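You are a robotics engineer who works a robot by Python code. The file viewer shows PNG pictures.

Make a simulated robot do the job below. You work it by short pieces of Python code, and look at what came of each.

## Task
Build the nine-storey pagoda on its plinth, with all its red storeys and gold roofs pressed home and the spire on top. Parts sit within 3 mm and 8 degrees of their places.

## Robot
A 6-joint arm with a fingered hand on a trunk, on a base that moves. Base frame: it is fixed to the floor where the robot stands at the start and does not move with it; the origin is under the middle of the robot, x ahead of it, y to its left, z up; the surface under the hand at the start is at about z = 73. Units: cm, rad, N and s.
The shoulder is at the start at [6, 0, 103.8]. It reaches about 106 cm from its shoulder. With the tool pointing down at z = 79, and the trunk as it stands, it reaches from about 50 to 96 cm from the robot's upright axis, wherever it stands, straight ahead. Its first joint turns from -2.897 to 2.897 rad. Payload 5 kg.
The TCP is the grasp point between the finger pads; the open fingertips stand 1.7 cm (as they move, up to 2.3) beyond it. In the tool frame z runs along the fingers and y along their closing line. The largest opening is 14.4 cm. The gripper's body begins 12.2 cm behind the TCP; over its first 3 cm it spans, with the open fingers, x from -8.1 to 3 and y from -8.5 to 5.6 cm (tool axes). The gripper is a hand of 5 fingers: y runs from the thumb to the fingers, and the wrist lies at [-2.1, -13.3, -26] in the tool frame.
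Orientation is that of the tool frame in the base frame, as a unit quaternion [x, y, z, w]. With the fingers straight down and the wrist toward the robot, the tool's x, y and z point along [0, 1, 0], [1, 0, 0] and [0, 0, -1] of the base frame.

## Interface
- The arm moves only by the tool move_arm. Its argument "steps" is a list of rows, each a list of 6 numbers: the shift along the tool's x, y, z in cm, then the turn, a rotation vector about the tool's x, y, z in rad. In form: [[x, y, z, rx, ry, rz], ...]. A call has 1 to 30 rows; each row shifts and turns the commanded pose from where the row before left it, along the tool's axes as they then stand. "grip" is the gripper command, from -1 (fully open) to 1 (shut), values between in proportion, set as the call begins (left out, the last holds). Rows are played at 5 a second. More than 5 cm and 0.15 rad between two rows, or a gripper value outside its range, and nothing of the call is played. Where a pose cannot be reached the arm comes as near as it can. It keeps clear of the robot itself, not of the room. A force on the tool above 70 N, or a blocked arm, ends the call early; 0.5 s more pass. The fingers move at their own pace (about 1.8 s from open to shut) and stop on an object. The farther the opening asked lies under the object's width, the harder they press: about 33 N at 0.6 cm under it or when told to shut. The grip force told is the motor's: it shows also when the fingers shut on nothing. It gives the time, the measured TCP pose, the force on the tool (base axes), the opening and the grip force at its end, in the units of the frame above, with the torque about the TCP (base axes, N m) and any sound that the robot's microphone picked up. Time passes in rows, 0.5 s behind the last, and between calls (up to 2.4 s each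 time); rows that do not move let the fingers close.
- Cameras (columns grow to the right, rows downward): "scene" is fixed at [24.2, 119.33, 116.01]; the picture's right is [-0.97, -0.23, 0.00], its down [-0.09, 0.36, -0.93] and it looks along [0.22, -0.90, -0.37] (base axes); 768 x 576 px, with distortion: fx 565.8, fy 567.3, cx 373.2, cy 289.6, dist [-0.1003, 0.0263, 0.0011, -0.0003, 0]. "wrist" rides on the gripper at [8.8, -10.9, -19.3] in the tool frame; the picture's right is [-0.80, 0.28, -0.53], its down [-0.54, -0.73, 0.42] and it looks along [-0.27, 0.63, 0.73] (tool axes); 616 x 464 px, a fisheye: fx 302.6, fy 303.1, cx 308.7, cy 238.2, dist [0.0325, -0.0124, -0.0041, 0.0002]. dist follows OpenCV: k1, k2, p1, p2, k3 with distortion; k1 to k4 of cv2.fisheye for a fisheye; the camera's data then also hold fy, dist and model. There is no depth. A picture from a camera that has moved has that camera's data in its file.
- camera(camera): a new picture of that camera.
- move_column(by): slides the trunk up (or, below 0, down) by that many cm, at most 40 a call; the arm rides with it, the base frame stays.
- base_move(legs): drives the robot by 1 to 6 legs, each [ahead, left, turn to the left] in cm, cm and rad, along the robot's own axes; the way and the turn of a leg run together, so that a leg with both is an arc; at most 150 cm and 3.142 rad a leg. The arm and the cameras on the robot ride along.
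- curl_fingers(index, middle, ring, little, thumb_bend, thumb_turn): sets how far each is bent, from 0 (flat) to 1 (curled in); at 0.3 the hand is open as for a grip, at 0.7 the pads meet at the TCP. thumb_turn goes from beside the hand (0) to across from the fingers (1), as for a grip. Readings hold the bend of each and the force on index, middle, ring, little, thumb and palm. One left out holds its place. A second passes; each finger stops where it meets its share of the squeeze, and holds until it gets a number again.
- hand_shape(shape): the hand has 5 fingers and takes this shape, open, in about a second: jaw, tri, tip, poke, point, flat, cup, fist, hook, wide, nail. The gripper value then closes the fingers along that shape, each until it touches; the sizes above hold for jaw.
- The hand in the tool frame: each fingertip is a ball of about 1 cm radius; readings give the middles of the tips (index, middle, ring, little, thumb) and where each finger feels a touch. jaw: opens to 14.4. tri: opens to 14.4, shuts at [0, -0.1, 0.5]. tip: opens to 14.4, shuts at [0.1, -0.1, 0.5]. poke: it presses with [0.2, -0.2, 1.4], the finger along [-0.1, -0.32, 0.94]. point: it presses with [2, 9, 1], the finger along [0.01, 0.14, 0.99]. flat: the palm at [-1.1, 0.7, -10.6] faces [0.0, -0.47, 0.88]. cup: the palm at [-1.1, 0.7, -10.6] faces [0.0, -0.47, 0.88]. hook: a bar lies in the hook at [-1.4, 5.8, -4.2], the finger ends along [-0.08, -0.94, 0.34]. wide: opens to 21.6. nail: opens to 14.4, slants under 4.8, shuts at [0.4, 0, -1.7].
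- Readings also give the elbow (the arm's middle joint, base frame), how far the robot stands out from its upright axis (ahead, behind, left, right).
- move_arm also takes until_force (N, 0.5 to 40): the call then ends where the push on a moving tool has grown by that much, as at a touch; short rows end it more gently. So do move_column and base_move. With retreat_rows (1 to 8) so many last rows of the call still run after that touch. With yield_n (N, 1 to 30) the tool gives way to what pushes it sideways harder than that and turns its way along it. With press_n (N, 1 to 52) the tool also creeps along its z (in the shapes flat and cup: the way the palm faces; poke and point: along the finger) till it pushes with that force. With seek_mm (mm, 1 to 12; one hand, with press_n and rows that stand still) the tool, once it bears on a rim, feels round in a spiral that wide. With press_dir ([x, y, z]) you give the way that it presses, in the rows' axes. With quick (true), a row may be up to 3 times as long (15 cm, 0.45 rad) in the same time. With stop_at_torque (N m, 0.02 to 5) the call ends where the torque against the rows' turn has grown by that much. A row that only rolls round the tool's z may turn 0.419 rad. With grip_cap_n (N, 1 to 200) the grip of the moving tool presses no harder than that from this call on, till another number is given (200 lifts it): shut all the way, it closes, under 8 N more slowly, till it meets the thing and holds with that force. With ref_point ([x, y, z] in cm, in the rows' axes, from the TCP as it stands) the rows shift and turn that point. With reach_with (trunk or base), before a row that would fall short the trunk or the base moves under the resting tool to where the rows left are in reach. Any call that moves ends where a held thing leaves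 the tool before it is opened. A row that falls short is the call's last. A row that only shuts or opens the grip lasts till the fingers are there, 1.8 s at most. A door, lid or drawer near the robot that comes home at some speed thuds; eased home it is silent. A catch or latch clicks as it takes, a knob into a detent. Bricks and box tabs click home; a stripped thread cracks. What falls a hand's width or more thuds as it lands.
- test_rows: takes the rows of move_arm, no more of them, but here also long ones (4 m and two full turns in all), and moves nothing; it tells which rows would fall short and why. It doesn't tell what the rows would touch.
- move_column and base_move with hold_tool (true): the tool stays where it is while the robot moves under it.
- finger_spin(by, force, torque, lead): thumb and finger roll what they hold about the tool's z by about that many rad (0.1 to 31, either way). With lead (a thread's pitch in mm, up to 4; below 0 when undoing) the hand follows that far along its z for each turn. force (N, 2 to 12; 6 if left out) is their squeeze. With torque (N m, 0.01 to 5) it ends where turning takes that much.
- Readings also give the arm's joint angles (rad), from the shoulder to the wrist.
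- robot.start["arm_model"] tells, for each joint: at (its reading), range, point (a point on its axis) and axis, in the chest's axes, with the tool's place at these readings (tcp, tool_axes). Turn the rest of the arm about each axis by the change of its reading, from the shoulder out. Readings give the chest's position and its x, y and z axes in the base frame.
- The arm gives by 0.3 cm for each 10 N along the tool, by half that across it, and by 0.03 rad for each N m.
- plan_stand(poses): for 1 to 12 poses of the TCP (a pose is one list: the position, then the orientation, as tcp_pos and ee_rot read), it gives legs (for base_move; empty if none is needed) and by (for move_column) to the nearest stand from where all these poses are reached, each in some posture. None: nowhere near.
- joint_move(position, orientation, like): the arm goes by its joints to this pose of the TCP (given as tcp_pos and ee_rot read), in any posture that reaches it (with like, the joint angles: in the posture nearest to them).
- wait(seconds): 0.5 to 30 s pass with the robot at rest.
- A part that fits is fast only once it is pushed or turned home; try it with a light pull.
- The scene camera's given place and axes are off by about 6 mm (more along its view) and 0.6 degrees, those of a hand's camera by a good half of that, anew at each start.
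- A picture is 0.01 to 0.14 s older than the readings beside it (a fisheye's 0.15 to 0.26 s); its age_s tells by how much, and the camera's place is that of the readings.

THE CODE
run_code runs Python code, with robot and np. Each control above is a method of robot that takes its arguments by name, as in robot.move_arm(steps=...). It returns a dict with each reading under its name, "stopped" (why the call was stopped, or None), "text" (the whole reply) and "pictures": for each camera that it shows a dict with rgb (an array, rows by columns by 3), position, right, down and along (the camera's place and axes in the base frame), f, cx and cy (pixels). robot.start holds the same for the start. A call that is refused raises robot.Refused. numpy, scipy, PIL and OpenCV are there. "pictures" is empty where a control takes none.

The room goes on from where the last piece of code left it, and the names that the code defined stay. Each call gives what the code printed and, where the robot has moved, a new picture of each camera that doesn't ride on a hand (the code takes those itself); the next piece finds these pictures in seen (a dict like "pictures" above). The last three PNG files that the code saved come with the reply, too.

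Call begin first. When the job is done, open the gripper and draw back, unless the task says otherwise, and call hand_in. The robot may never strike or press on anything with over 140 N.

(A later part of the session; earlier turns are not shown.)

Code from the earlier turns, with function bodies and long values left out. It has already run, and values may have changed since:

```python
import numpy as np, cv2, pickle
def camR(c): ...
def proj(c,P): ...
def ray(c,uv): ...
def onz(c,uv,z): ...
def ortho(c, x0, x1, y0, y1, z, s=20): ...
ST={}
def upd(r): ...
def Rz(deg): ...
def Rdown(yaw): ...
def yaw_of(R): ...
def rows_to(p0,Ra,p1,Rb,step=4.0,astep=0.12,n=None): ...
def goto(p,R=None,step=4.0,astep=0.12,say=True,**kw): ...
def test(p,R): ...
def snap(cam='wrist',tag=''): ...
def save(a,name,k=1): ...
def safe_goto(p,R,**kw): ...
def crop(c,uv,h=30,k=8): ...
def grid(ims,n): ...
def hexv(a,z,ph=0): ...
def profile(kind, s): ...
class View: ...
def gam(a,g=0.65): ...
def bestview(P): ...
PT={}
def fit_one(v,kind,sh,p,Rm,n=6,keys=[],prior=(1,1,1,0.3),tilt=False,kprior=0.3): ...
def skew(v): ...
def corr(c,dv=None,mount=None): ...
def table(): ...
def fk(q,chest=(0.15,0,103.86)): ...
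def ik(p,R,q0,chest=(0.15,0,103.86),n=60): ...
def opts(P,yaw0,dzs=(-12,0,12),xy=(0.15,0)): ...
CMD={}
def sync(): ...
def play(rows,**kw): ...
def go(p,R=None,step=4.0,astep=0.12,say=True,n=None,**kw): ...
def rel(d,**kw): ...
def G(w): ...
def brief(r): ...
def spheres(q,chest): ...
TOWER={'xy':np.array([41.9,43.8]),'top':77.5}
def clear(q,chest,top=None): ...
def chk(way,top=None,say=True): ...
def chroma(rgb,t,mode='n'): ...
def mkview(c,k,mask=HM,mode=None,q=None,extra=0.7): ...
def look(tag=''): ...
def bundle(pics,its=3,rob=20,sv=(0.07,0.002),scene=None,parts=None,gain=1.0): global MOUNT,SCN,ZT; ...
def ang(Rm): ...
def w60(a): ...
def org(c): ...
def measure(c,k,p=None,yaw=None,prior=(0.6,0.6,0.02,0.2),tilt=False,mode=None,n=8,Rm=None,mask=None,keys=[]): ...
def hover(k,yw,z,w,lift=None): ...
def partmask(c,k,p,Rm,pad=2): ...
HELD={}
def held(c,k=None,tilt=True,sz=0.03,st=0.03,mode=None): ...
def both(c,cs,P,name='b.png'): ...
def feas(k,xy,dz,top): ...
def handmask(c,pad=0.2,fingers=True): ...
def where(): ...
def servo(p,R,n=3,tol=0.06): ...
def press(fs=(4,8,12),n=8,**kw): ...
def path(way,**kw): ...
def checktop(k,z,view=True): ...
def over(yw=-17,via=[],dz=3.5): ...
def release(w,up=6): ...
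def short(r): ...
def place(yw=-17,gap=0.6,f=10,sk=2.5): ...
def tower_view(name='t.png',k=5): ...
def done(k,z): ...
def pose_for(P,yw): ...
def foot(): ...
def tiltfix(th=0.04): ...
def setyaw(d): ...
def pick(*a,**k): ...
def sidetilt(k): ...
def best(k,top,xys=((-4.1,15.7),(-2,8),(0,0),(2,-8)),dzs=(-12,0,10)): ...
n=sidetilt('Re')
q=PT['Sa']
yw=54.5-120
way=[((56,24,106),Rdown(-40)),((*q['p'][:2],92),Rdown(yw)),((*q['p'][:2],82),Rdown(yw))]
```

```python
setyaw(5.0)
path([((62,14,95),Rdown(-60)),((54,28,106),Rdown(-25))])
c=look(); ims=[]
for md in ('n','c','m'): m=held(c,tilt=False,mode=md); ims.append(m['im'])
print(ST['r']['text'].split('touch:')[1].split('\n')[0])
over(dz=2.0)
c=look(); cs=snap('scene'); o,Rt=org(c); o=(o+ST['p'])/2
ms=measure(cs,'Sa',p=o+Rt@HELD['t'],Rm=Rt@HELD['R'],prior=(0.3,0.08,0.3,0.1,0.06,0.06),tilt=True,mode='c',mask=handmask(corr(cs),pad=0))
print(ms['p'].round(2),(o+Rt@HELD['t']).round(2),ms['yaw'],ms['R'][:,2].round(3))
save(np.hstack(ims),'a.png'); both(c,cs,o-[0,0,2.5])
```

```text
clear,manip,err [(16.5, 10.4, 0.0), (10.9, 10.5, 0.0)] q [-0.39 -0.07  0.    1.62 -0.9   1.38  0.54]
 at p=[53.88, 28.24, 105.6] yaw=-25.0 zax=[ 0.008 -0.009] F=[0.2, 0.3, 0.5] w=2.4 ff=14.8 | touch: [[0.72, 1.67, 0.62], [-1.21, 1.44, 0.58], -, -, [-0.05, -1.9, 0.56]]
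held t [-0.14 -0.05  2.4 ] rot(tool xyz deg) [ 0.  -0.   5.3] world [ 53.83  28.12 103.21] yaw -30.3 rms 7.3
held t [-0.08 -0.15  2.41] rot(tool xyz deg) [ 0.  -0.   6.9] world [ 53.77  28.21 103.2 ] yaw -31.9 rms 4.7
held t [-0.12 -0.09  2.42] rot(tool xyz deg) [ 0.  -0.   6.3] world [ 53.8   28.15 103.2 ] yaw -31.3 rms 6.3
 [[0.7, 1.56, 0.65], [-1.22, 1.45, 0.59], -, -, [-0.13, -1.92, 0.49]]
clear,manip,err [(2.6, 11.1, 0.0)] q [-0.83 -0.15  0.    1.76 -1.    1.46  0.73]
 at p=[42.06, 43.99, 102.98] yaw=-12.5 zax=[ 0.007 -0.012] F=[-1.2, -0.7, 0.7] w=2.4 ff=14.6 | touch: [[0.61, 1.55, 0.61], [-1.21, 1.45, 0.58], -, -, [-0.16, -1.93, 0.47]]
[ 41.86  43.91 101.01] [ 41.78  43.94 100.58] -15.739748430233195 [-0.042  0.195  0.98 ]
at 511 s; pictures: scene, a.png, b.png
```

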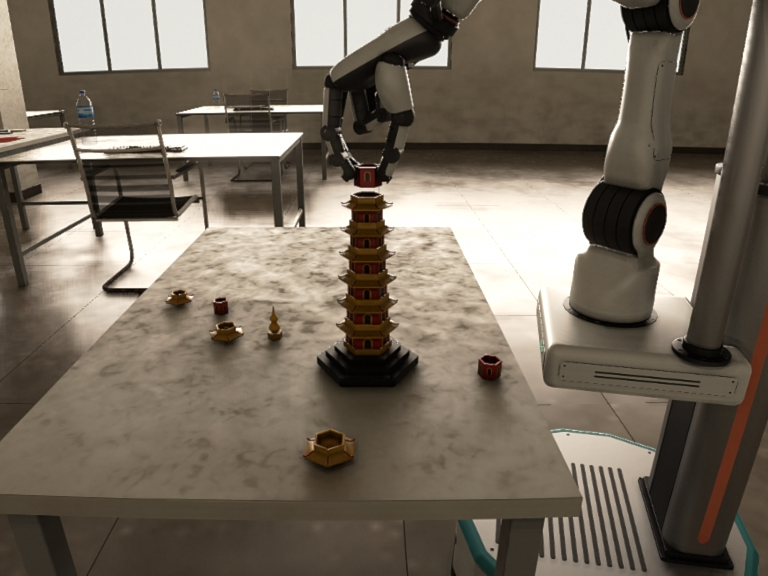

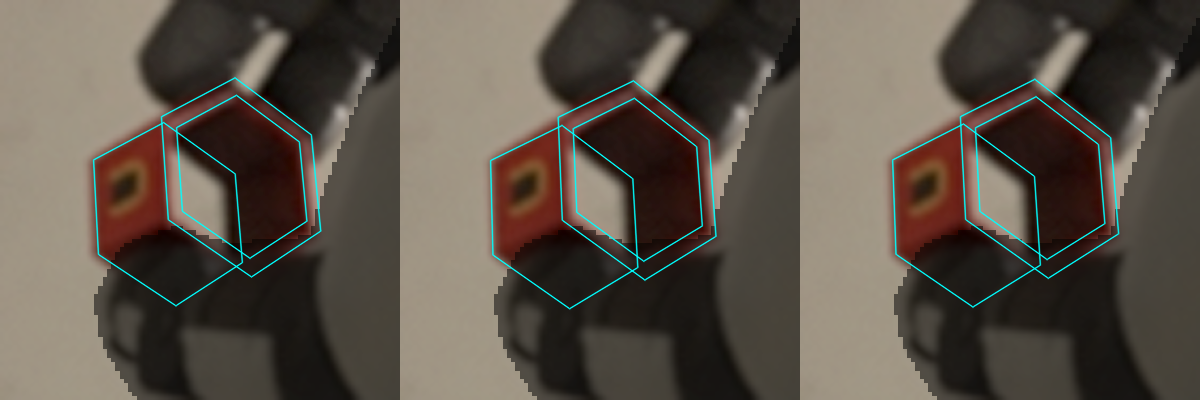

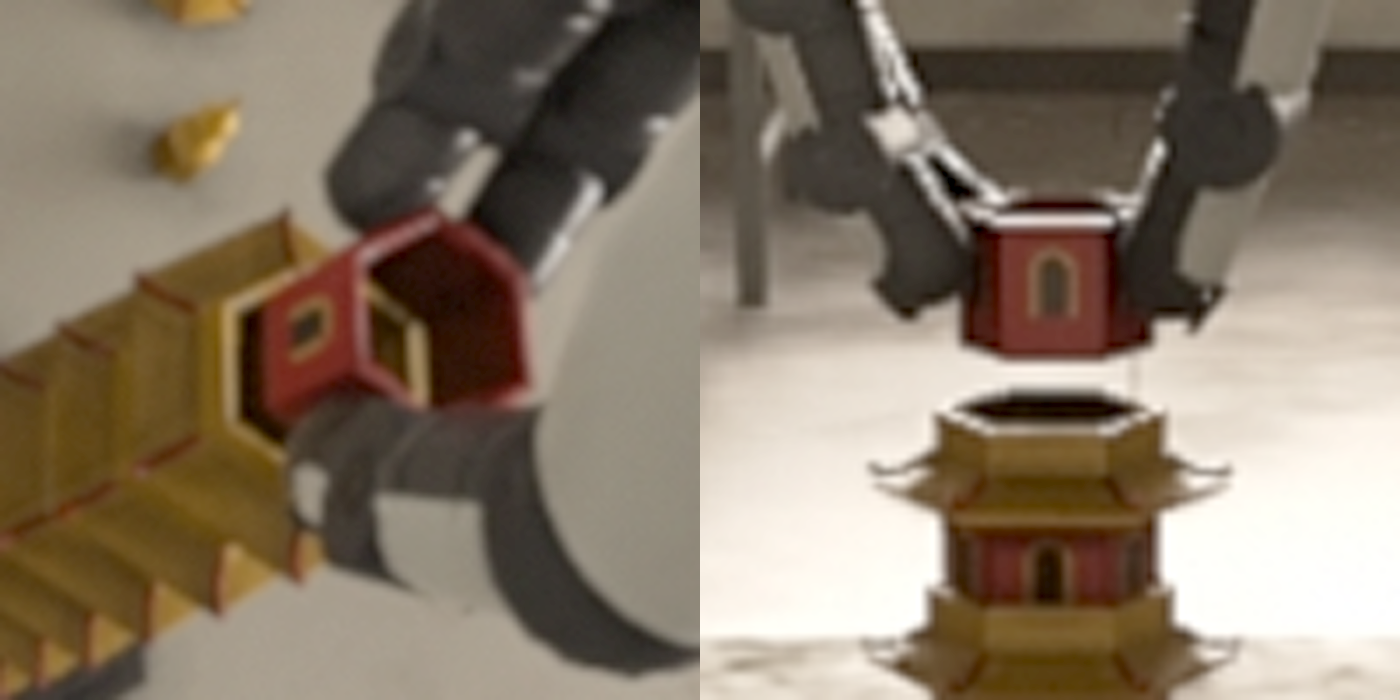

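```python
setyaw(6.0); HELD['t'][:2]=(-0.1,-0.18); sync()
print(place(sk=2))
```

```text
servo off [-0.04 -0.04 -0.04] dyaw 0.4 lean [-0.002 -0.007]
 touch foot 98.52 (top 99.42) p=[42.29, 44.09, 100.93] yaw=-11.4 zax=[-0.002 -0.007] F=[0.2, -0.1, 0.1] w=2.45 ff=10.5 | 
 seek foot 98.43 p=[42.45, 44.16, 100.84] yaw=-11.3 zax=[ 0.007 -0.005] F=[-0.1, -0.8, 2.9] w=2.37 ff=14.6 STOP:stopped in row 3: it sank and bears again, or is held from two sides; the commanded pose is now the measured one | mean force: [0.05, -0.48, 7.99] | touch: [[0.7, 1.57, 0.48], [-1.04, 1.51, 0.73], -, -, [-0.16, -1.96, 0.5]] | the tool went since the first touch: [0.02, 0.0, 0.01] | heard: snap
 seated-centre by hand [42.17 44.06 98.49] part yaw -17.3
True
at 519 s; pictures: scene, b.png
```

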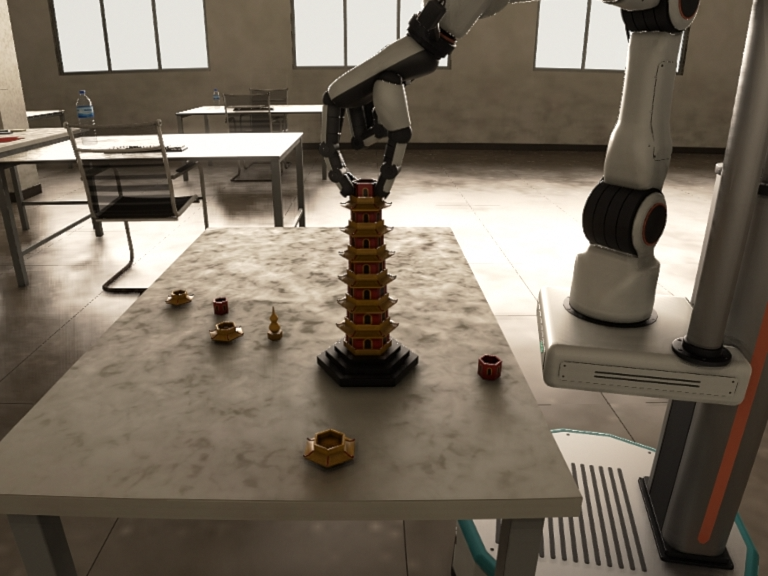

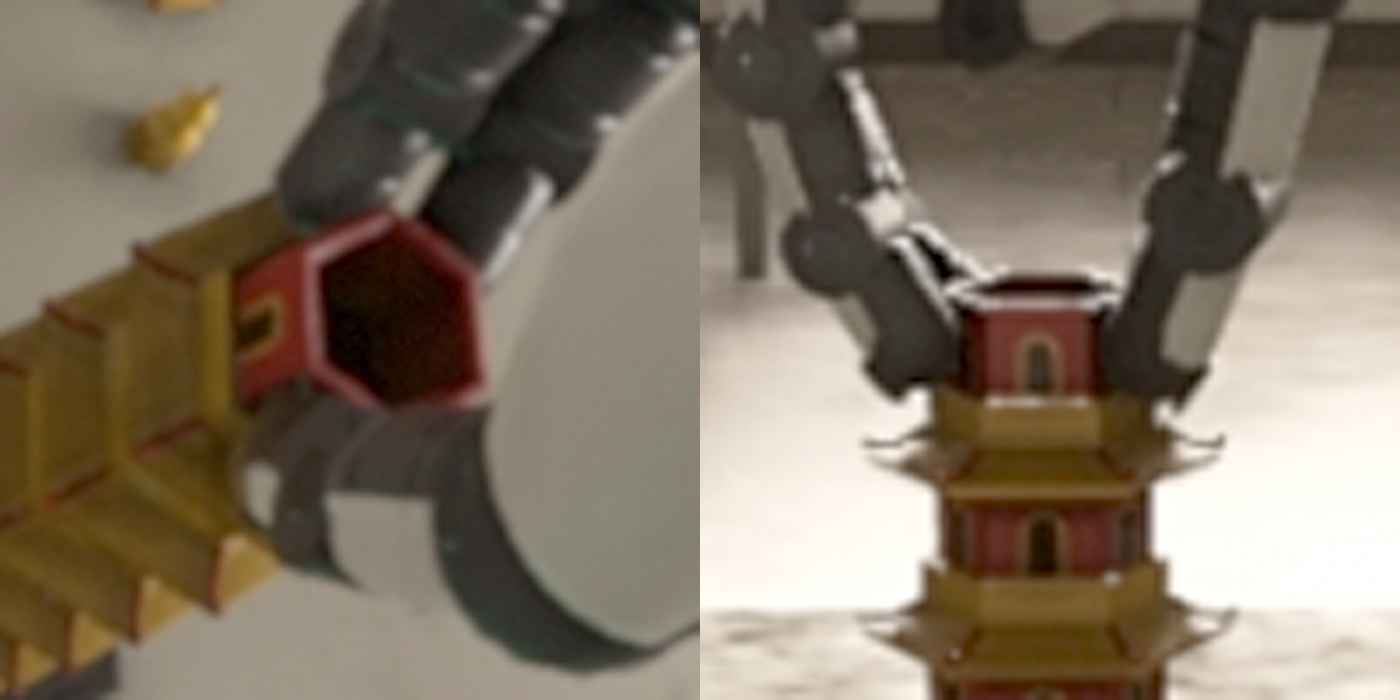

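```python
done('Sa',98.47)
q=PT['Ri']; yw=q['yaw']
way=[((42,62,108),Rdown(-5)),((*q['p'][:2],95),Rdown(yw)),((*q['p'][:2],82),Rdown(yw))]
chk(way+[((*q['p'][:2],75.3),Rdown(yw))])
path(way,minclear=4)
CMD['p']=ST['p'].copy()
pick('Ri',yw,75.5,cap=12,extra=1.4,hz=77.8)
```

```text
unload [-0.4, -0.4, 0.6]
 open p=[42.46, 44.16, 100.83] yaw=-11.3 zax=[ 0.005 -0.006] F=[0.2, -0.4, 0.3] w=5.19 ff=0.0 | mean force: [-0.25, 0.16, 0.07]
 wrist top [42.01 43.92 98.48] 41.3 rms 7.6
clear,manip,err [(5.4, 8.2, 0.0), (9.7, 8.7, 0.0), (9.6, 9.2, 0.0), (9.6, 8.1, 0.0)] q [-1.04  0.41  0.    1.79 -1.03  0.75  1.25]
clear,manip,err [(5.4, 8.2, 0.0), (9.7, 8.7, 0.0), (9.6, 9.2, 0.0)] q [-1.04  0.33  0.    1.73 -0.94  0.87  1.06]
 at p=[41.37, 66.23, 81.8] yaw=11.8 zax=[ 0.004 -0.001] F=[0.8, 0.7, -0.8] w=5.19 ff=0.0
p=[41.39, 66.36, 77.96] yaw=11.8 zax=[ 0.003 -0.003] F=[0.3, 1.6, -0.1] w=5.4 ff=0.0 err [0.09 0.06 0.16]
Ri fit [41.34 66.22 72.95] yaw 11.2 rms 3.7 vis 0.80 stored [41.3  66.3  72.95] tool org [41.29 66.29 78.07] off [ 0.05 -0.07] dyaw -0.6
 low off [-0.13 -0.09  0.03] dyaw 0.1 rms 3.9
 low off [ 0.11  0.   -0.09] dyaw -0.3 rms 3.9
 grip p=[41.28, 66.25, 75.57] yaw=11.9 zax=[ 0.004 -0.001] F=[0.2, -0.3, 3.3] w=2.99 ff=12.6 | mean force: [0.21, 0.07, 1.63] | touch: [[1.0, 1.38, 0.49], [-0.87, 1.5, 1.11], -, -, [-0.09, -2.4, 0.54]] [1.22, 2.09, 0.52] [-1.29, 1.96, 0.56] [-0.02, -3.11, 0.35]
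held t [ 0.03 -0.44  2.68] rot(tool xyz deg) [ 0.  -0.   1.7] world [40.9  66.14 72.96] yaw 10.2 rms 4.3
p=[41.21, 66.06, 82.76] yaw=11.8 zax=[ 0.004 -0.001] F=[0.5, 0.4, -1.1] w=2.95 ff=12.1 | touch: [[1.04, 1.4, 0.47], [-0.96, 1.22, 0.8], -, -, [0.02, -2.32, 0.48]] err [-0.13 -0.09  0.22]
held t [-0.08 -0.39  2.68] rot(tool xyz deg) [ 0.  -0.   1.4] world [40.91 66.01 80.09] yaw 10.4 rms 4.5
 use t [-0.04 -0.48  2.66] yc -0.48 yaw off 0.8
 yaw off used 1.3
at 540 s; pictures: scene, t.png, a.png
```

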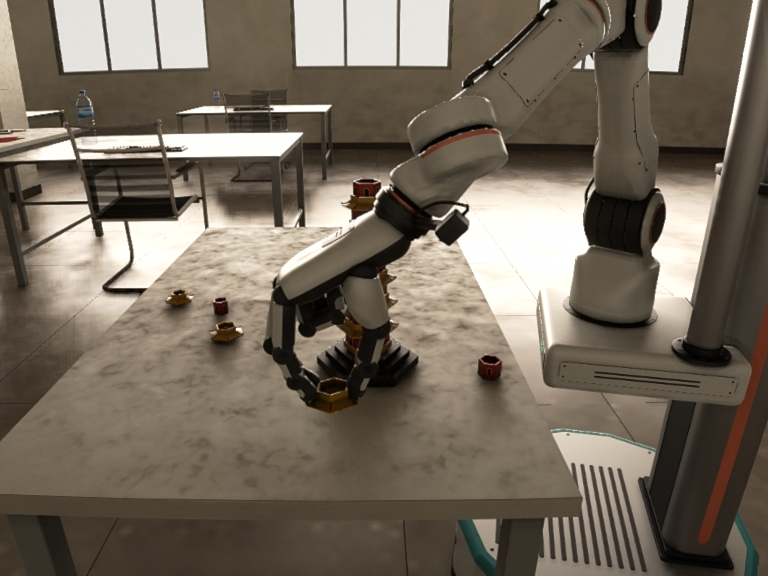

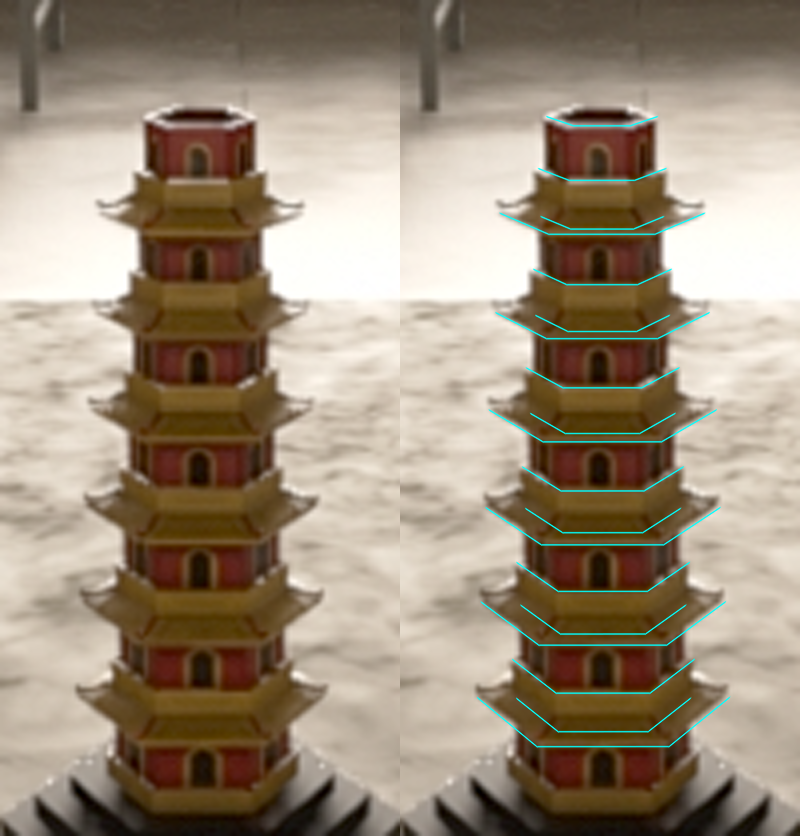

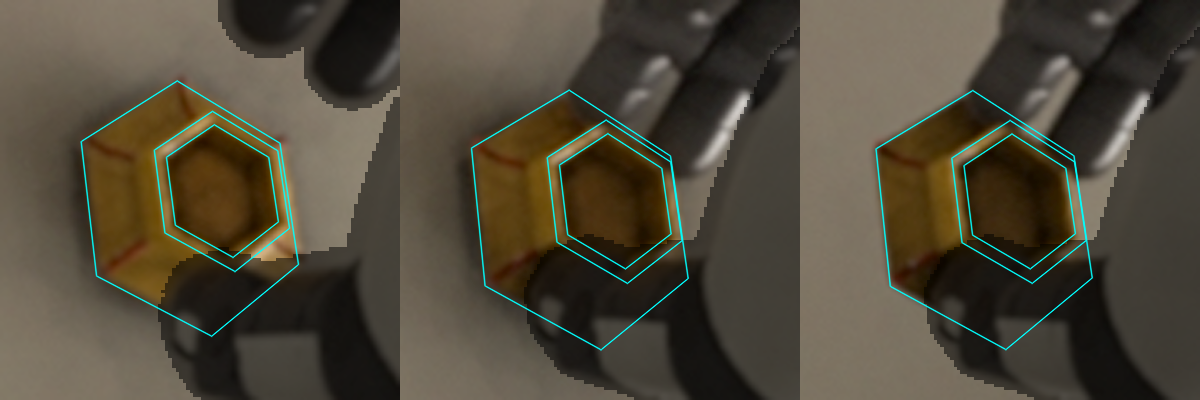

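```python
over(via=[((*q['p'][:2],95),Rdown(yw)),((42,62,108),Rdown(-5))],dz=3); n=sidetilt('Ri')
CMD['p']=ST['p'].copy()
tiltfix(float(np.clip(0.4*n[1]+0.015,0.01,0.045))); ok=place(sk=2); print(ok)
```

```text
clear,manip,err [(9.5, 9.6, 0.0), (9.7, 8.2, 0.0), (3.9, 8.7, 0.0)] q [-0.83 -0.13  0.    1.66 -1.06  1.58  0.69]
 at p=[42.51, 43.78, 107.15] yaw=-15.7 zax=[-0.002 -0.001] F=[-0.5, 0.6, -0.5] w=2.85 ff=12.1 | touch: [[1.06, 1.46, 0.48], [-1.0, 1.39, 0.79], -, -, [-0.05, -2.21, 0.53]]
 side fit [ 42.02  43.9  104.63] by hand [ 41.96  43.88 104.53] normal in tool [ 0.029  0.015 -0.999]
 servo off [0.09 0.02 0.08] dyaw 0.0 lean [ 0.021 -0.007]
 servo off [-0.09  0.08 -0.03] dyaw -0.0 lean [ 0.021 -0.007]
 servo off [ 0.01 -0.14  0.07] dyaw -0.1 lean [ 0.021 -0.007]
 touch foot 100.59 (top 101.22) p=[42.45, 43.85, 103.27] yaw=-15.8 zax=[ 0.024 -0.009] F=[0.1, -0.5, 2.0] w=2.84 ff=11.9 S SNAP
 seated-centre by hand [ 42.03  43.87 100.62] part yaw -17.1
True
at 555 s; pictures: scene, a.png, b.png
```

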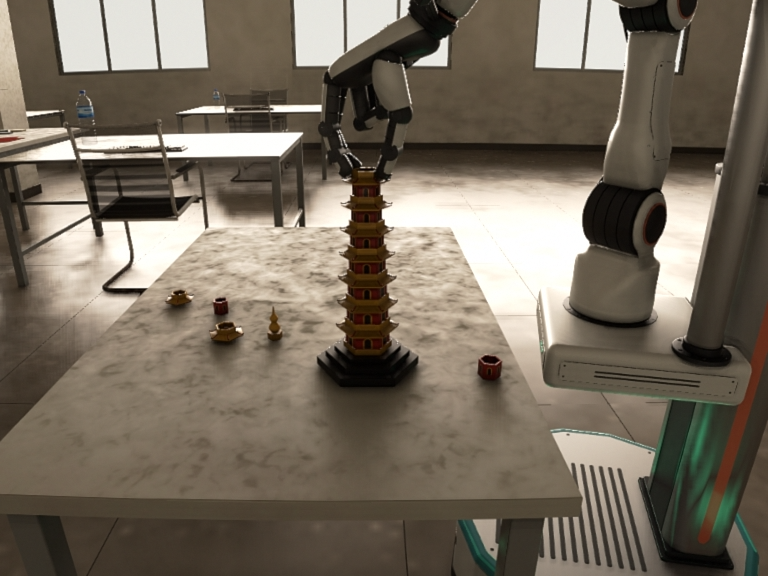

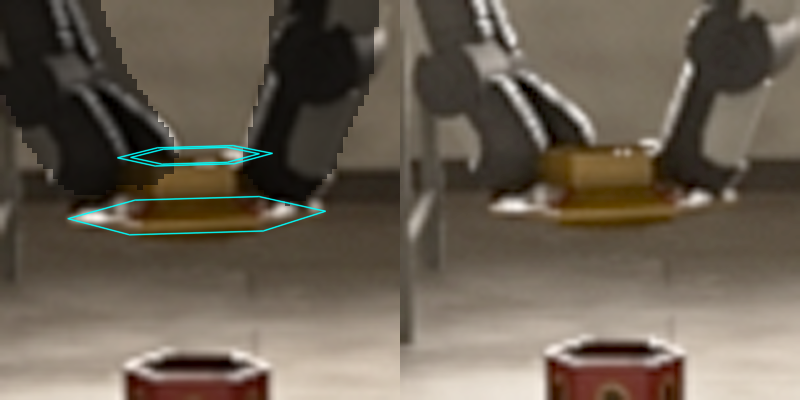

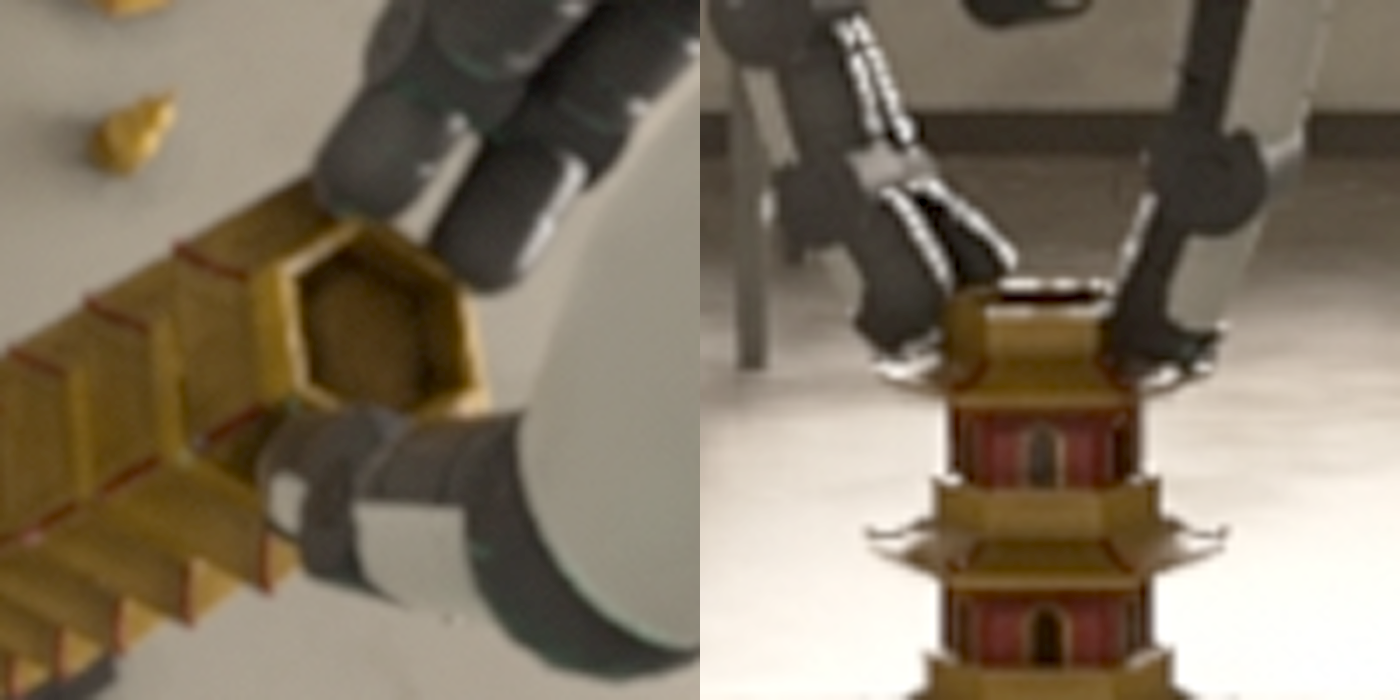

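```python
press((7,),n=6)
done('Ri',100.68)
q=PT['Sf']; yw=q['yaw']-60
way=[((25,44,110),Rdown(-25)),((*q['p'][:2],100),Rdown(yw)),((*q['p'][:2],82),Rdown(yw))]
chk(way+[((*q['p'][:2],75.3),Rdown(yw))])
rows=[];p0,Ra=CMD['p'],CMD['R']
for p1,Rb in way+[((*q['p'][:2],75.3),Rdown(yw))]: rows+=rows_to(p0,Ra,p1,Rb,n=7); p0,Ra=p1,Rb
t=robot.test_rows(steps=rows)['text']; print(t)
if t.startswith('every'):
    path(way,minclear=4); CMD['p']=ST['p'].copy()
    pick('Sf',yw,75.4)
```

```text
press 7 foot 100.58 p=[42.43, 43.89, 103.24] yaw=-15.7 zax=[ 0.03 -0.01] F=[1.2, -0.2, 7.6] w=2.82 ff=11.6 | mean force: [0.56, -0.8, 5.64] | touch: [[1.01, 1.32, 0.46], [-1.0, 1.44, 1.34], -, -, [-0.01, -2.34, 0.53]]
 unload [0.1, -1.0, 3.3]
 open p=[42.55, 43.98, 103.08] yaw=-15.7 zax=[ 0.02  -0.007] F=[0.0, -0.1, -1.0] w=5.37 ff=0.1 | mean force: [0.18, -0.19, 0.87]
 wrist top [ 41.99  43.96 100.7 ] 42.2 rms 6.1
clear,manip,err [(5.0, 10.3, 0.0), (6.5, 10.7, 0.0), (7.0, 12.8, 0.0), (7.0, 13.6, 0.0)] q [-1.3  -0.06  0.    2.4  -1.07  1.31  1.89]
every row is in reach
fingertips at the last pose, as now bent (base frame): [[27.1, 42.4, 74.8], [25.9, 40.2, 74.9], [20.7, 40.8, 83.2], [19.7, 39.5, 84.1], [20.1, 45.2, 75.0]]
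clear,manip,err [(5.0, 10.3, 0.0), (6.5, 10.7, 0.0), (7.0, 12.8, 0.0)] q [-1.3  -0.18  0.    2.33 -1.09  1.5   1.69]
 at p=[23.42, 43.11, 82.37] yaw=-30.5 zax=[0.006 0.001] F=[-0.1, 1.2, -0.8] w=5.36 ff=0.0
p=[23.3, 43.41, 78.17] yaw=-30.7 zax=[ 0.003 -0.005] F=[-0.1, 0.1, 0.8] w=5.36 ff=0.1 err [-0.19  0.01 -0.13]
Sf fit [23.5  43.43 72.94] yaw 30.7 rms 6.6 vis 0.90 stored [23.49 43.4  72.95] tool org [23.54 43.32 78.2 ] off [-0.04  0.11] dyaw 1.1
 low off [ 0.07 -0.14 -0.27] dyaw -1.1 rms 6.5
 low off [ 0.03 -0.07 -0.14] dyaw -0.6 rms 6.5
 grip p=[23.4, 43.39, 75.35] yaw=-30.2 zax=[ 0.005 -0.004] F=[-0.1, -1.0, -0.7] w=2.52 ff=15.4 | mean force: [-0.04, -0.03, 0.09] | touch: [[0.98, 1.6, 0.54], [-0.78, 1.64, 0.49], -, -, [-0.01, -1.35, 0.4]] [1.3, 2.29, 0.6] [-1.19, 2.27, 0.49] [0.0, -2.25, 0.35]
held t [0.01 0.13 2.39] rot(tool xyz deg) [-0.   0.  -3.2] world [23.67 43.41 72.96] yaw -26.8 rms 7.1
p=[23.48, 43.36, 82.38] yaw=-30.0 zax=[ 0.003 -0.001] F=[0.4, 0.2, 0.0] w=2.55 ff=15.2 | touch: [[0.88, 1.59, 0.49], [-0.79, 1.55, 0.55], -, -, [0.1, -1.41, 0.42]] err [-0.05  0.03 -0.23]
held t [-0.01  0.13  2.4 ] rot(tool xyz deg) [-0.   0.  -3.2] world [23.7  43.3  79.97] yaw -26.8 rms 7.4
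 use t [0.   0.05 2.4 ] yc 0.05 yaw off -1.6
 yaw off used -2.7
at 577 s; pictures: scene, t.png, a.png
```

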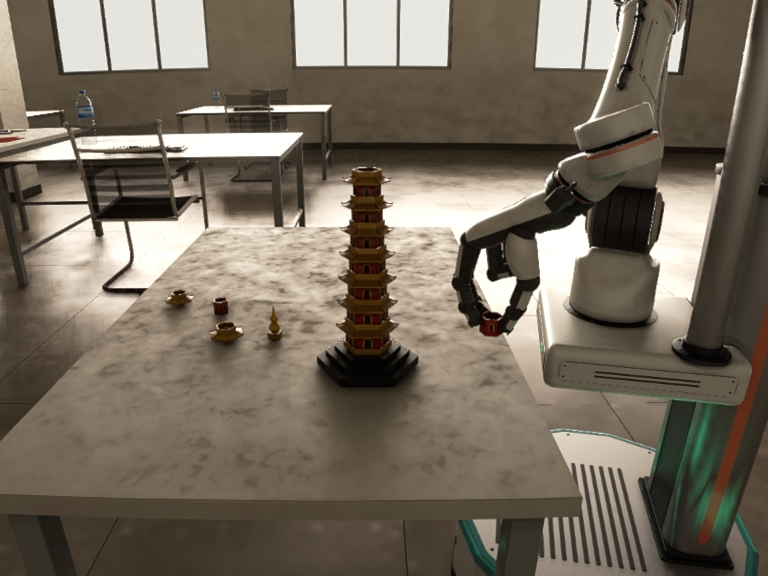

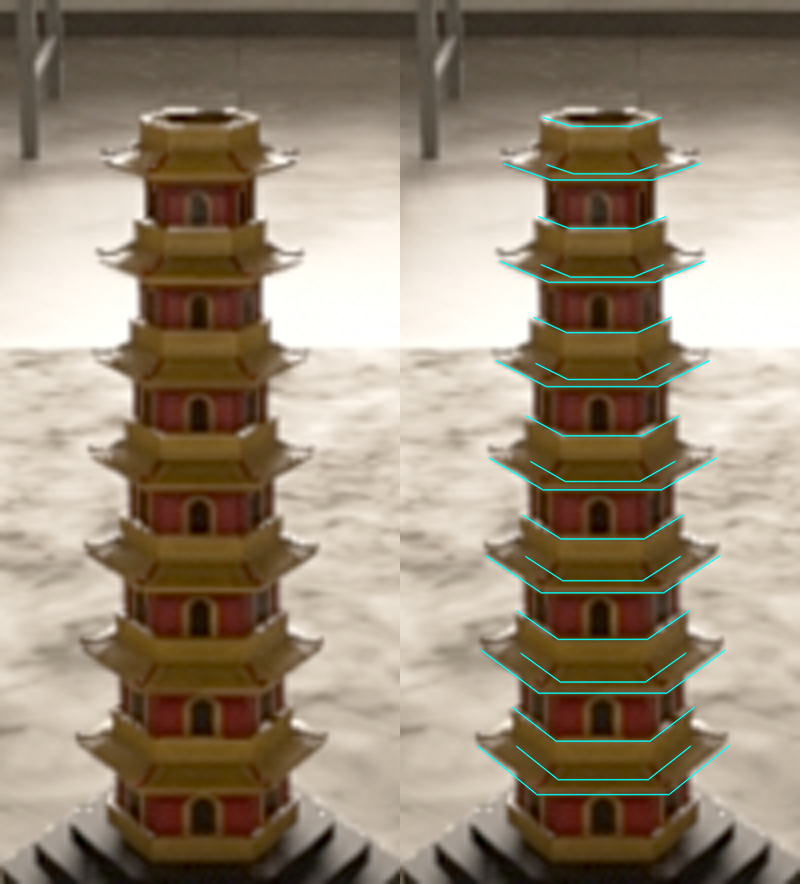

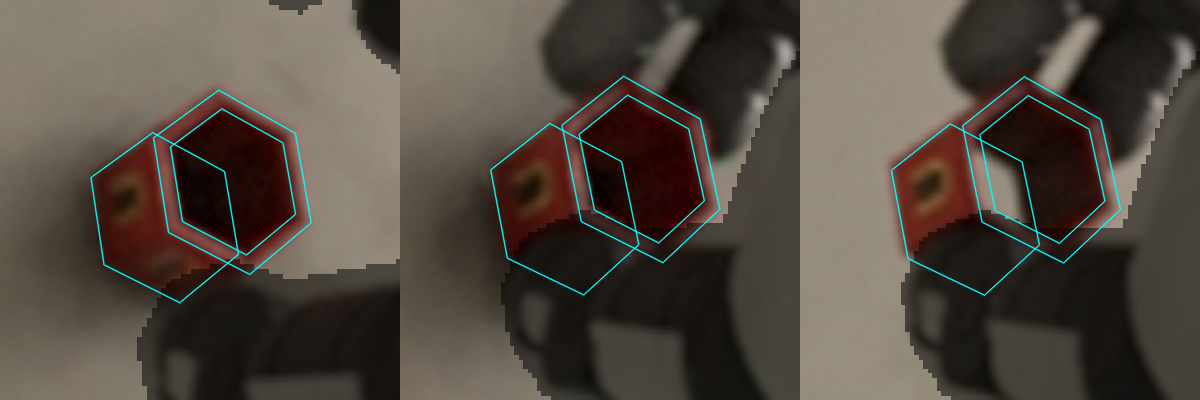

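```python
setyaw(-1.5); HELD['t'][:2]=(0.02,0.08); TOWER['xy']=np.array([41.99,43.92])
over(via=[((*q['p'][:2],100),Rdown(yw)),((25,44,110),Rdown(-25))],dz=3.2)
CMD['p']=ST['p'].copy(); ok=place(sk=2); print(ok)
```

```text
clear,manip,err [(7.0, 12.3, 0.0), (6.5, 10.3, 0.0), (3.8, 10.7, 0.0)] q [-0.85 -0.11  0.    1.6  -1.11  1.68  0.69]
 at p=[41.95, 44.28, 108.47] yaw=-18.4 zax=[ 0.006 -0.001] F=[-0.5, -0.8, 0.0] w=2.55 ff=15.3 | touch: [[0.99, 1.6, 0.52], [-0.85, 1.58, 0.51], -, -, [0.06, -1.44, 0.4]]
 servo off [0.17 0.24 0.01] dyaw -0.1 lean [ 0.006 -0.002]
 servo off [ 0.07 -0.   -0.01] dyaw -0.1 lean [ 0.006 -0.001]
 servo off [-0.02 -0.12 -0.07] dyaw -0.1 lean [ 0.006 -0.001]
 touch foot 102.73 (top 102.83) p=[42.09, 43.89, 105.13] yaw=-19.0 zax=[ 0.006 -0.001] F=[-0.9, -0.2, -0.1] w=2.44 ff=15.2 
 seek foot 101.80 p=[42.06, 43.95, 104.19] yaw=-18.2 zax=[ 0.031 -0.037] F=[-2.1, 0.0, 3.1] w=2.52 ff=14.8 STOP:stopped in row 3: it sank and bears again, or is held from two sides; the commanded pose is now the measured one | mean force: [0.23, 0.01, 4.16] | touch: [[0.9, 1.6, 0.53], [-0.81, 1.69, 1.03], -, -, [0.01, -1.43, 0.38]] | the tool went since the first touch: [-0.01, 0.09, -0.76] | heard: snap
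 seated-centre by hand [ 42.25  43.84 101.89] part yaw -16.7
True
at 594 s; pictures: scene, b.png
```

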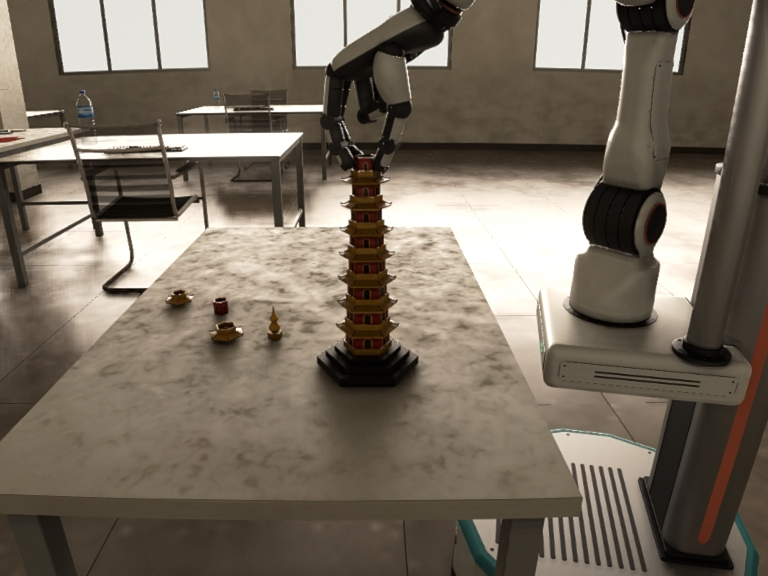

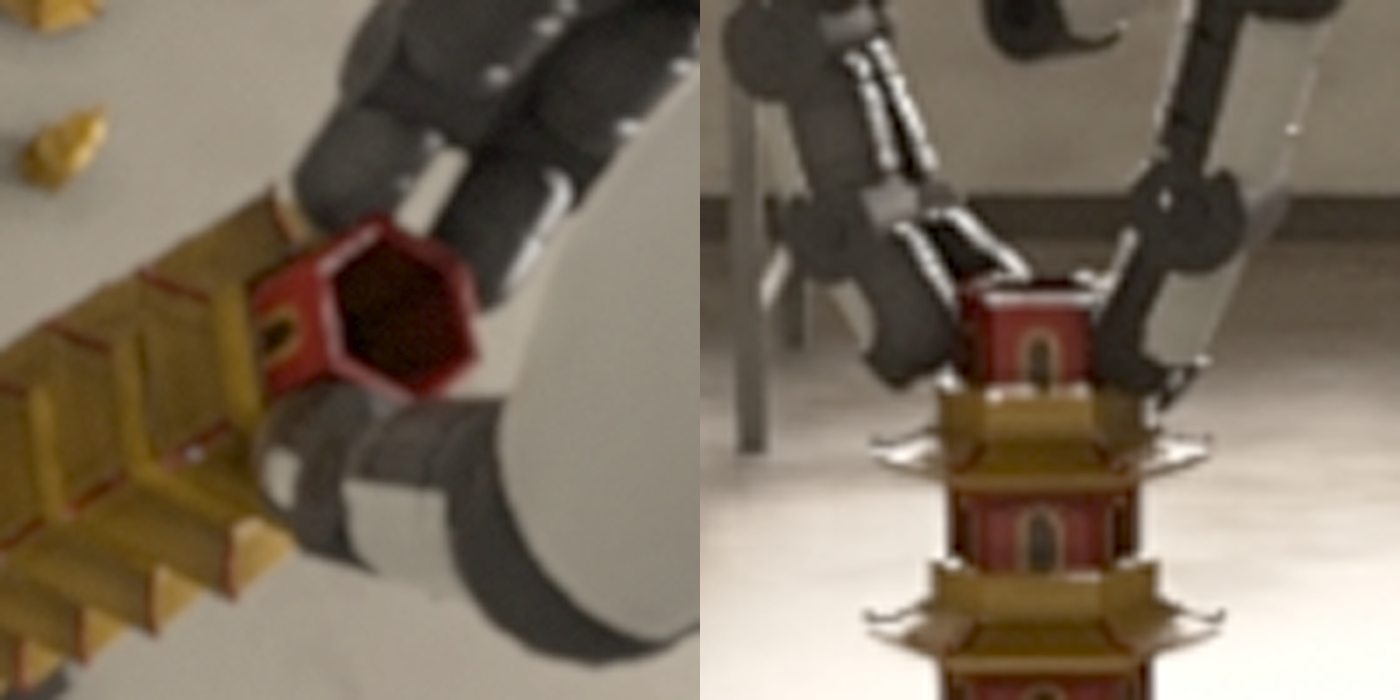

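```python
PT['Sf']['sh']['h']=2.66
done('Sf',101.87)
r=upd(robot.move_column(by=10)); print(short(r),r['chest position']); sync()
q=PT['Rf']; yw=q['yaw']+60
way=[((58,34,113),Rdown(10)),((62,34,108),Rdown(60)),((66,38,95),Rdown(yw)),((*q['p'][:2],84),Rdown(yw))]
chk(way+[((*q['p'][:2],75.3),Rdown(yw))])
def trows(way):
    rows=[];p0,Ra=CMD['p'],CMD['R']
    for p1,Rb in way: rows+=rows_to(p0,Ra,p1,Rb,n=30//len(way)); p0,Ra=p1,Rb
    t=robot.test_rows(steps=rows)['text']; print(t.split('\n')[0]); return t.startswith('every')
trows(way+[((*q['p'][:2],75.3),Rdown(yw))])
```

```text
unload [-1.2, 0.4, -0.9]
 open p=[41.84, 43.9, 104.26] yaw=-18.4 zax=[ 0.033 -0.035] F=[0.5, 0.3, 0.2] w=4.69 ff=0.0 | mean force: [-0.01, 0.23, -0.16]
 wrist top [ 41.91  43.8  101.87] 43.6 rms 7.2
p=[45.07, 41.03, 121.31] yaw=-16.8 zax=[-0.004  0.005] F=[-0.5, 0.3, 0.0] w=4.71 ff=0.1 [-4.04, 15.61, 101.69]
clear,manip,err [(10.9, 10.6, 0.0), (12.0, 9.8, 0.0), (15.8, 7.7, 0.0), (14.8, 7.7, 0.0), (12.6, 7.8, 0.0)] q [-0.17  0.99  0.    1.09  0.36  1.31 -2.18]
every row is in reach
at 601 s; pictures: scene, t.png
```

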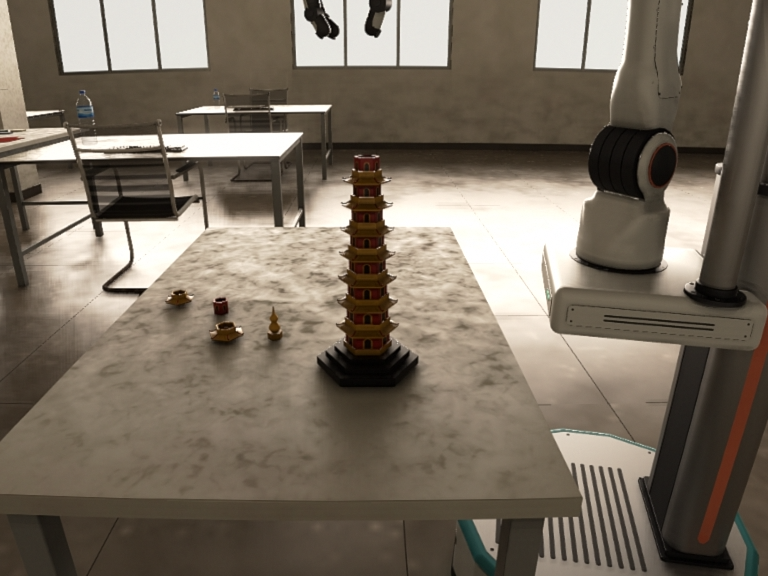

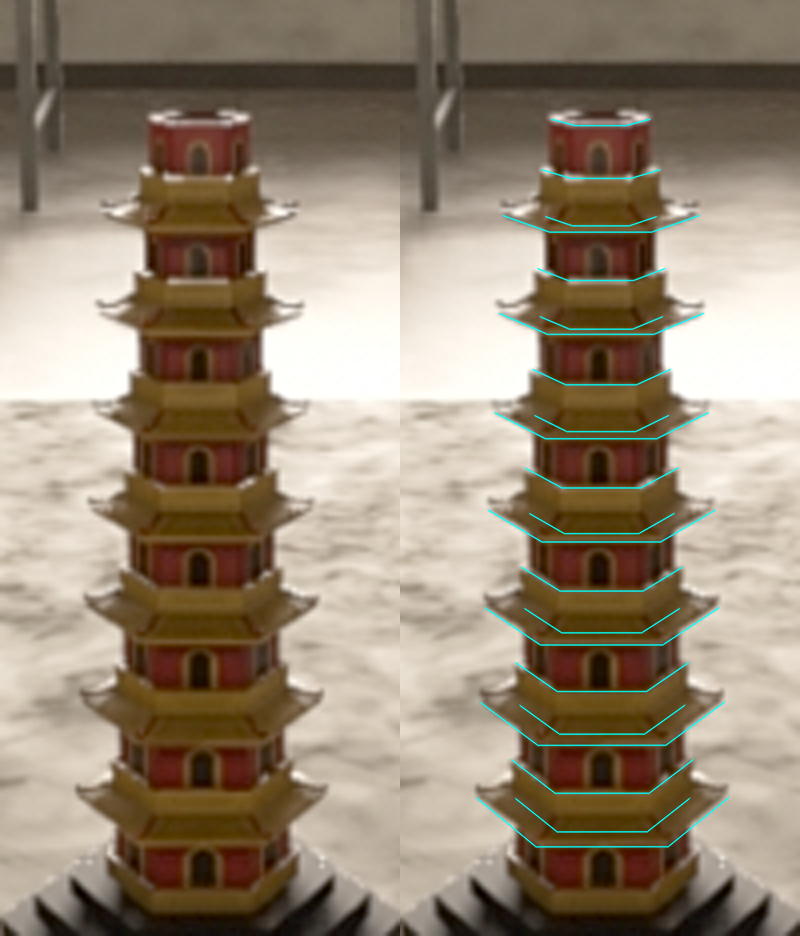

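```python
path(way,minclear=5); CMD['p']=ST['p'].copy()
csp=look('spire')
pick('Rf',yw,75.5,cap=12,extra=1.4,hz=77.8)
```

```text
clear,manip,err [(10.9, 10.6, 0.0), (12.0, 9.8, 0.0), (15.8, 7.7, 0.0), (14.8, 7.7, 0.0)] q [-0.17  0.88  0.    1.05  0.28  1.44 -2.13]
 at p=[67.71, 40.21, 84.22] yaw=93.6 zax=[-0.006 -0.002] F=[1.1, 0.8, 0.1] w=4.71 ff=0.0
p=[67.39, 40.14, 77.84] yaw=93.6 zax=[0. 0.] F=[-0.4, -0.2, 1.1] w=4.87 ff=0.0 err [-0.17 -0.1   0.04]
Rf fit [67.6  40.37 72.95] yaw 33.4 rms 4.1 vis 0.78 stored [67.56 40.24 72.95] tool org [67.49 40.35 77.89] off [0.11 0.02] dyaw -0.1
 low off [ 0.05 -0.11 -0.11] dyaw -0.2 rms 4.3
 low off [0.09 0.06 0.01] dyaw 0.1 rms 4.5
 grip p=[67.64, 40.22, 75.58] yaw=93.4 zax=[0.002 0.   ] F=[-0.2, -0.1, 2.5] w=2.58 ff=11.6 | mean force: [-0.05, 0.25, 1.53] | touch: [[0.91, 1.51, 0.49], [-0.9, 1.63, 1.15], -, -, [-0.08, -1.86, 0.57]] [1.23, 2.2, 0.53] [-1.33, 2.17, 0.63] [0.07, -2.53, 0.37]
held t [ 0.03 -0.08  2.67] rot(tool xyz deg) [-0.   0.  -1.9] world [67.63 40.13 72.96] yaw 95.3 rms 5.0
p=[67.51, 40.12, 82.73] yaw=93.6 zax=[0.004 0.   ] F=[-0.1, 0.0, -0.9] w=2.55 ff=11.9 | touch: [[0.94, 1.48, 0.53], [-0.79, 1.5, 0.86], -, -, [0.0, -1.78, 0.58]] err [-0.28 -0.11 -0.06]
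held t [-0.04 -0.08  2.67] rot(tool xyz deg) [ 0.  -0.  -1.4] world [67.54 39.96 80.08] yaw 94.9 rms 5.0
 use t [-0.02 -0.11  2.65] yc -0.09 yaw off -0.8
 yaw off used -1.4
at 619 s; pictures: scene, a.png
```

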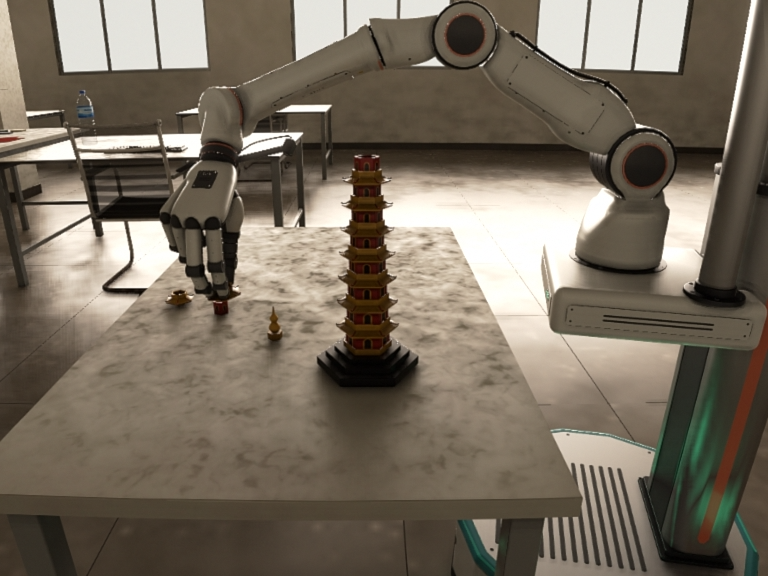

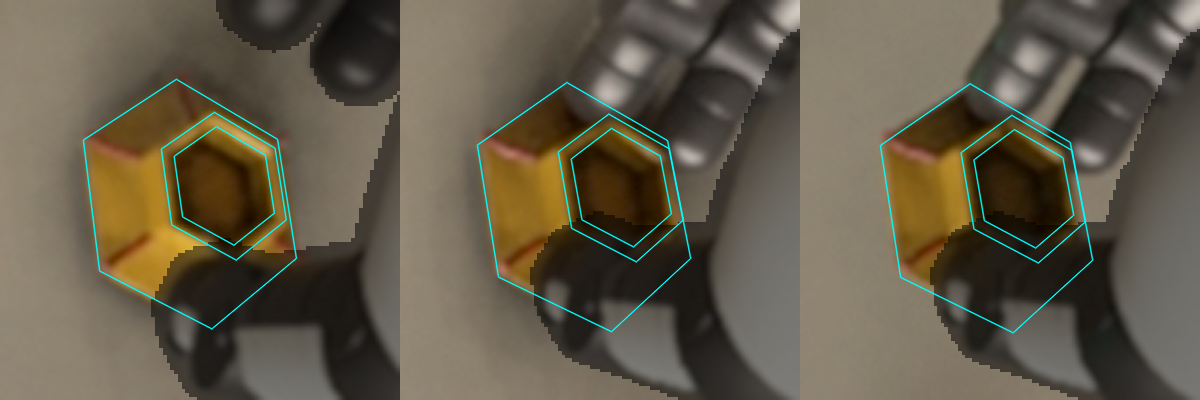

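```python
over(via=[((66,38,95),Rdown(yw)),((62,34,108),Rdown(60)),((56,35,113),Rdown(5))],dz=3.2); n=sidetilt('Rf')
CMD['p']=ST['p'].copy()
tiltfix(float(np.clip(0.4*n[1]+0.015,0.01,0.045))); ok=place(sk=2); print(ok)
```

```text
clear,manip,err [(15.0, 7.7, 0.0), (15.8, 8.2, 0.0), (10.1, 10.0, 0.0), (4.1, 10.7, 0.0)] q [-0.85 -0.13  0.    1.82 -1.05  1.47  0.89]
 at p=[41.77, 44.18, 110.47] yaw=-18.5 zax=[0. 0.] F=[-0.1, -0.2, -0.7] w=2.56 ff=11.6 | touch: [[0.9, 1.46, 0.47], [-0.91, 1.46, 0.8], -, -, [-0.12, -1.82, 0.51]]
 side fit [ 41.88  44.13 107.69] by hand [ 41.67  44.13 107.88] normal in tool [-0.009 -0.038 -0.999]
 servo off [-0.07  0.09 -0.06] dyaw 0.1 lean [ 0.009 -0.009]
 servo off [ 0.02  0.14 -0.04] dyaw 0.1 lean [ 0.009 -0.008]
 servo off [-0.04  0.02  0.08] dyaw 0.1 lean [ 0.009 -0.008]
 touch foot 104.07 (top 104.53) p=[42.12, 43.95, 106.73] yaw=-18.5 zax=[ 0.01 -0.01] F=[0.5, -0.1, -0.2] w=2.57 ff=12.0 ST 
 seek foot 103.87 p=[42.22, 43.78, 106.53] yaw=-18.4 zax=[ 0.028 -0.029] F=[0.4, 0.2, 2.3] w=2.51 ff=11.9 STOP:stopped in row 3: it sank and bears again, or is held from two sides; the commanded pose is now the measured one | mean force: [0.66, -0.94, 7.08] | touch: [[0.94, 1.56, 0.57], [-0.9, 1.62, 0.96], -, -, [-0.09, -1.78, 0.51]] | the tool went since the first touch: [0.05, -0.11, -0.05] | heard: snap
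 seated-centre by hand [ 42.17  43.75 104.01] part yaw -17.0
True
at 636 s; pictures: scene, a.png, b.png
```

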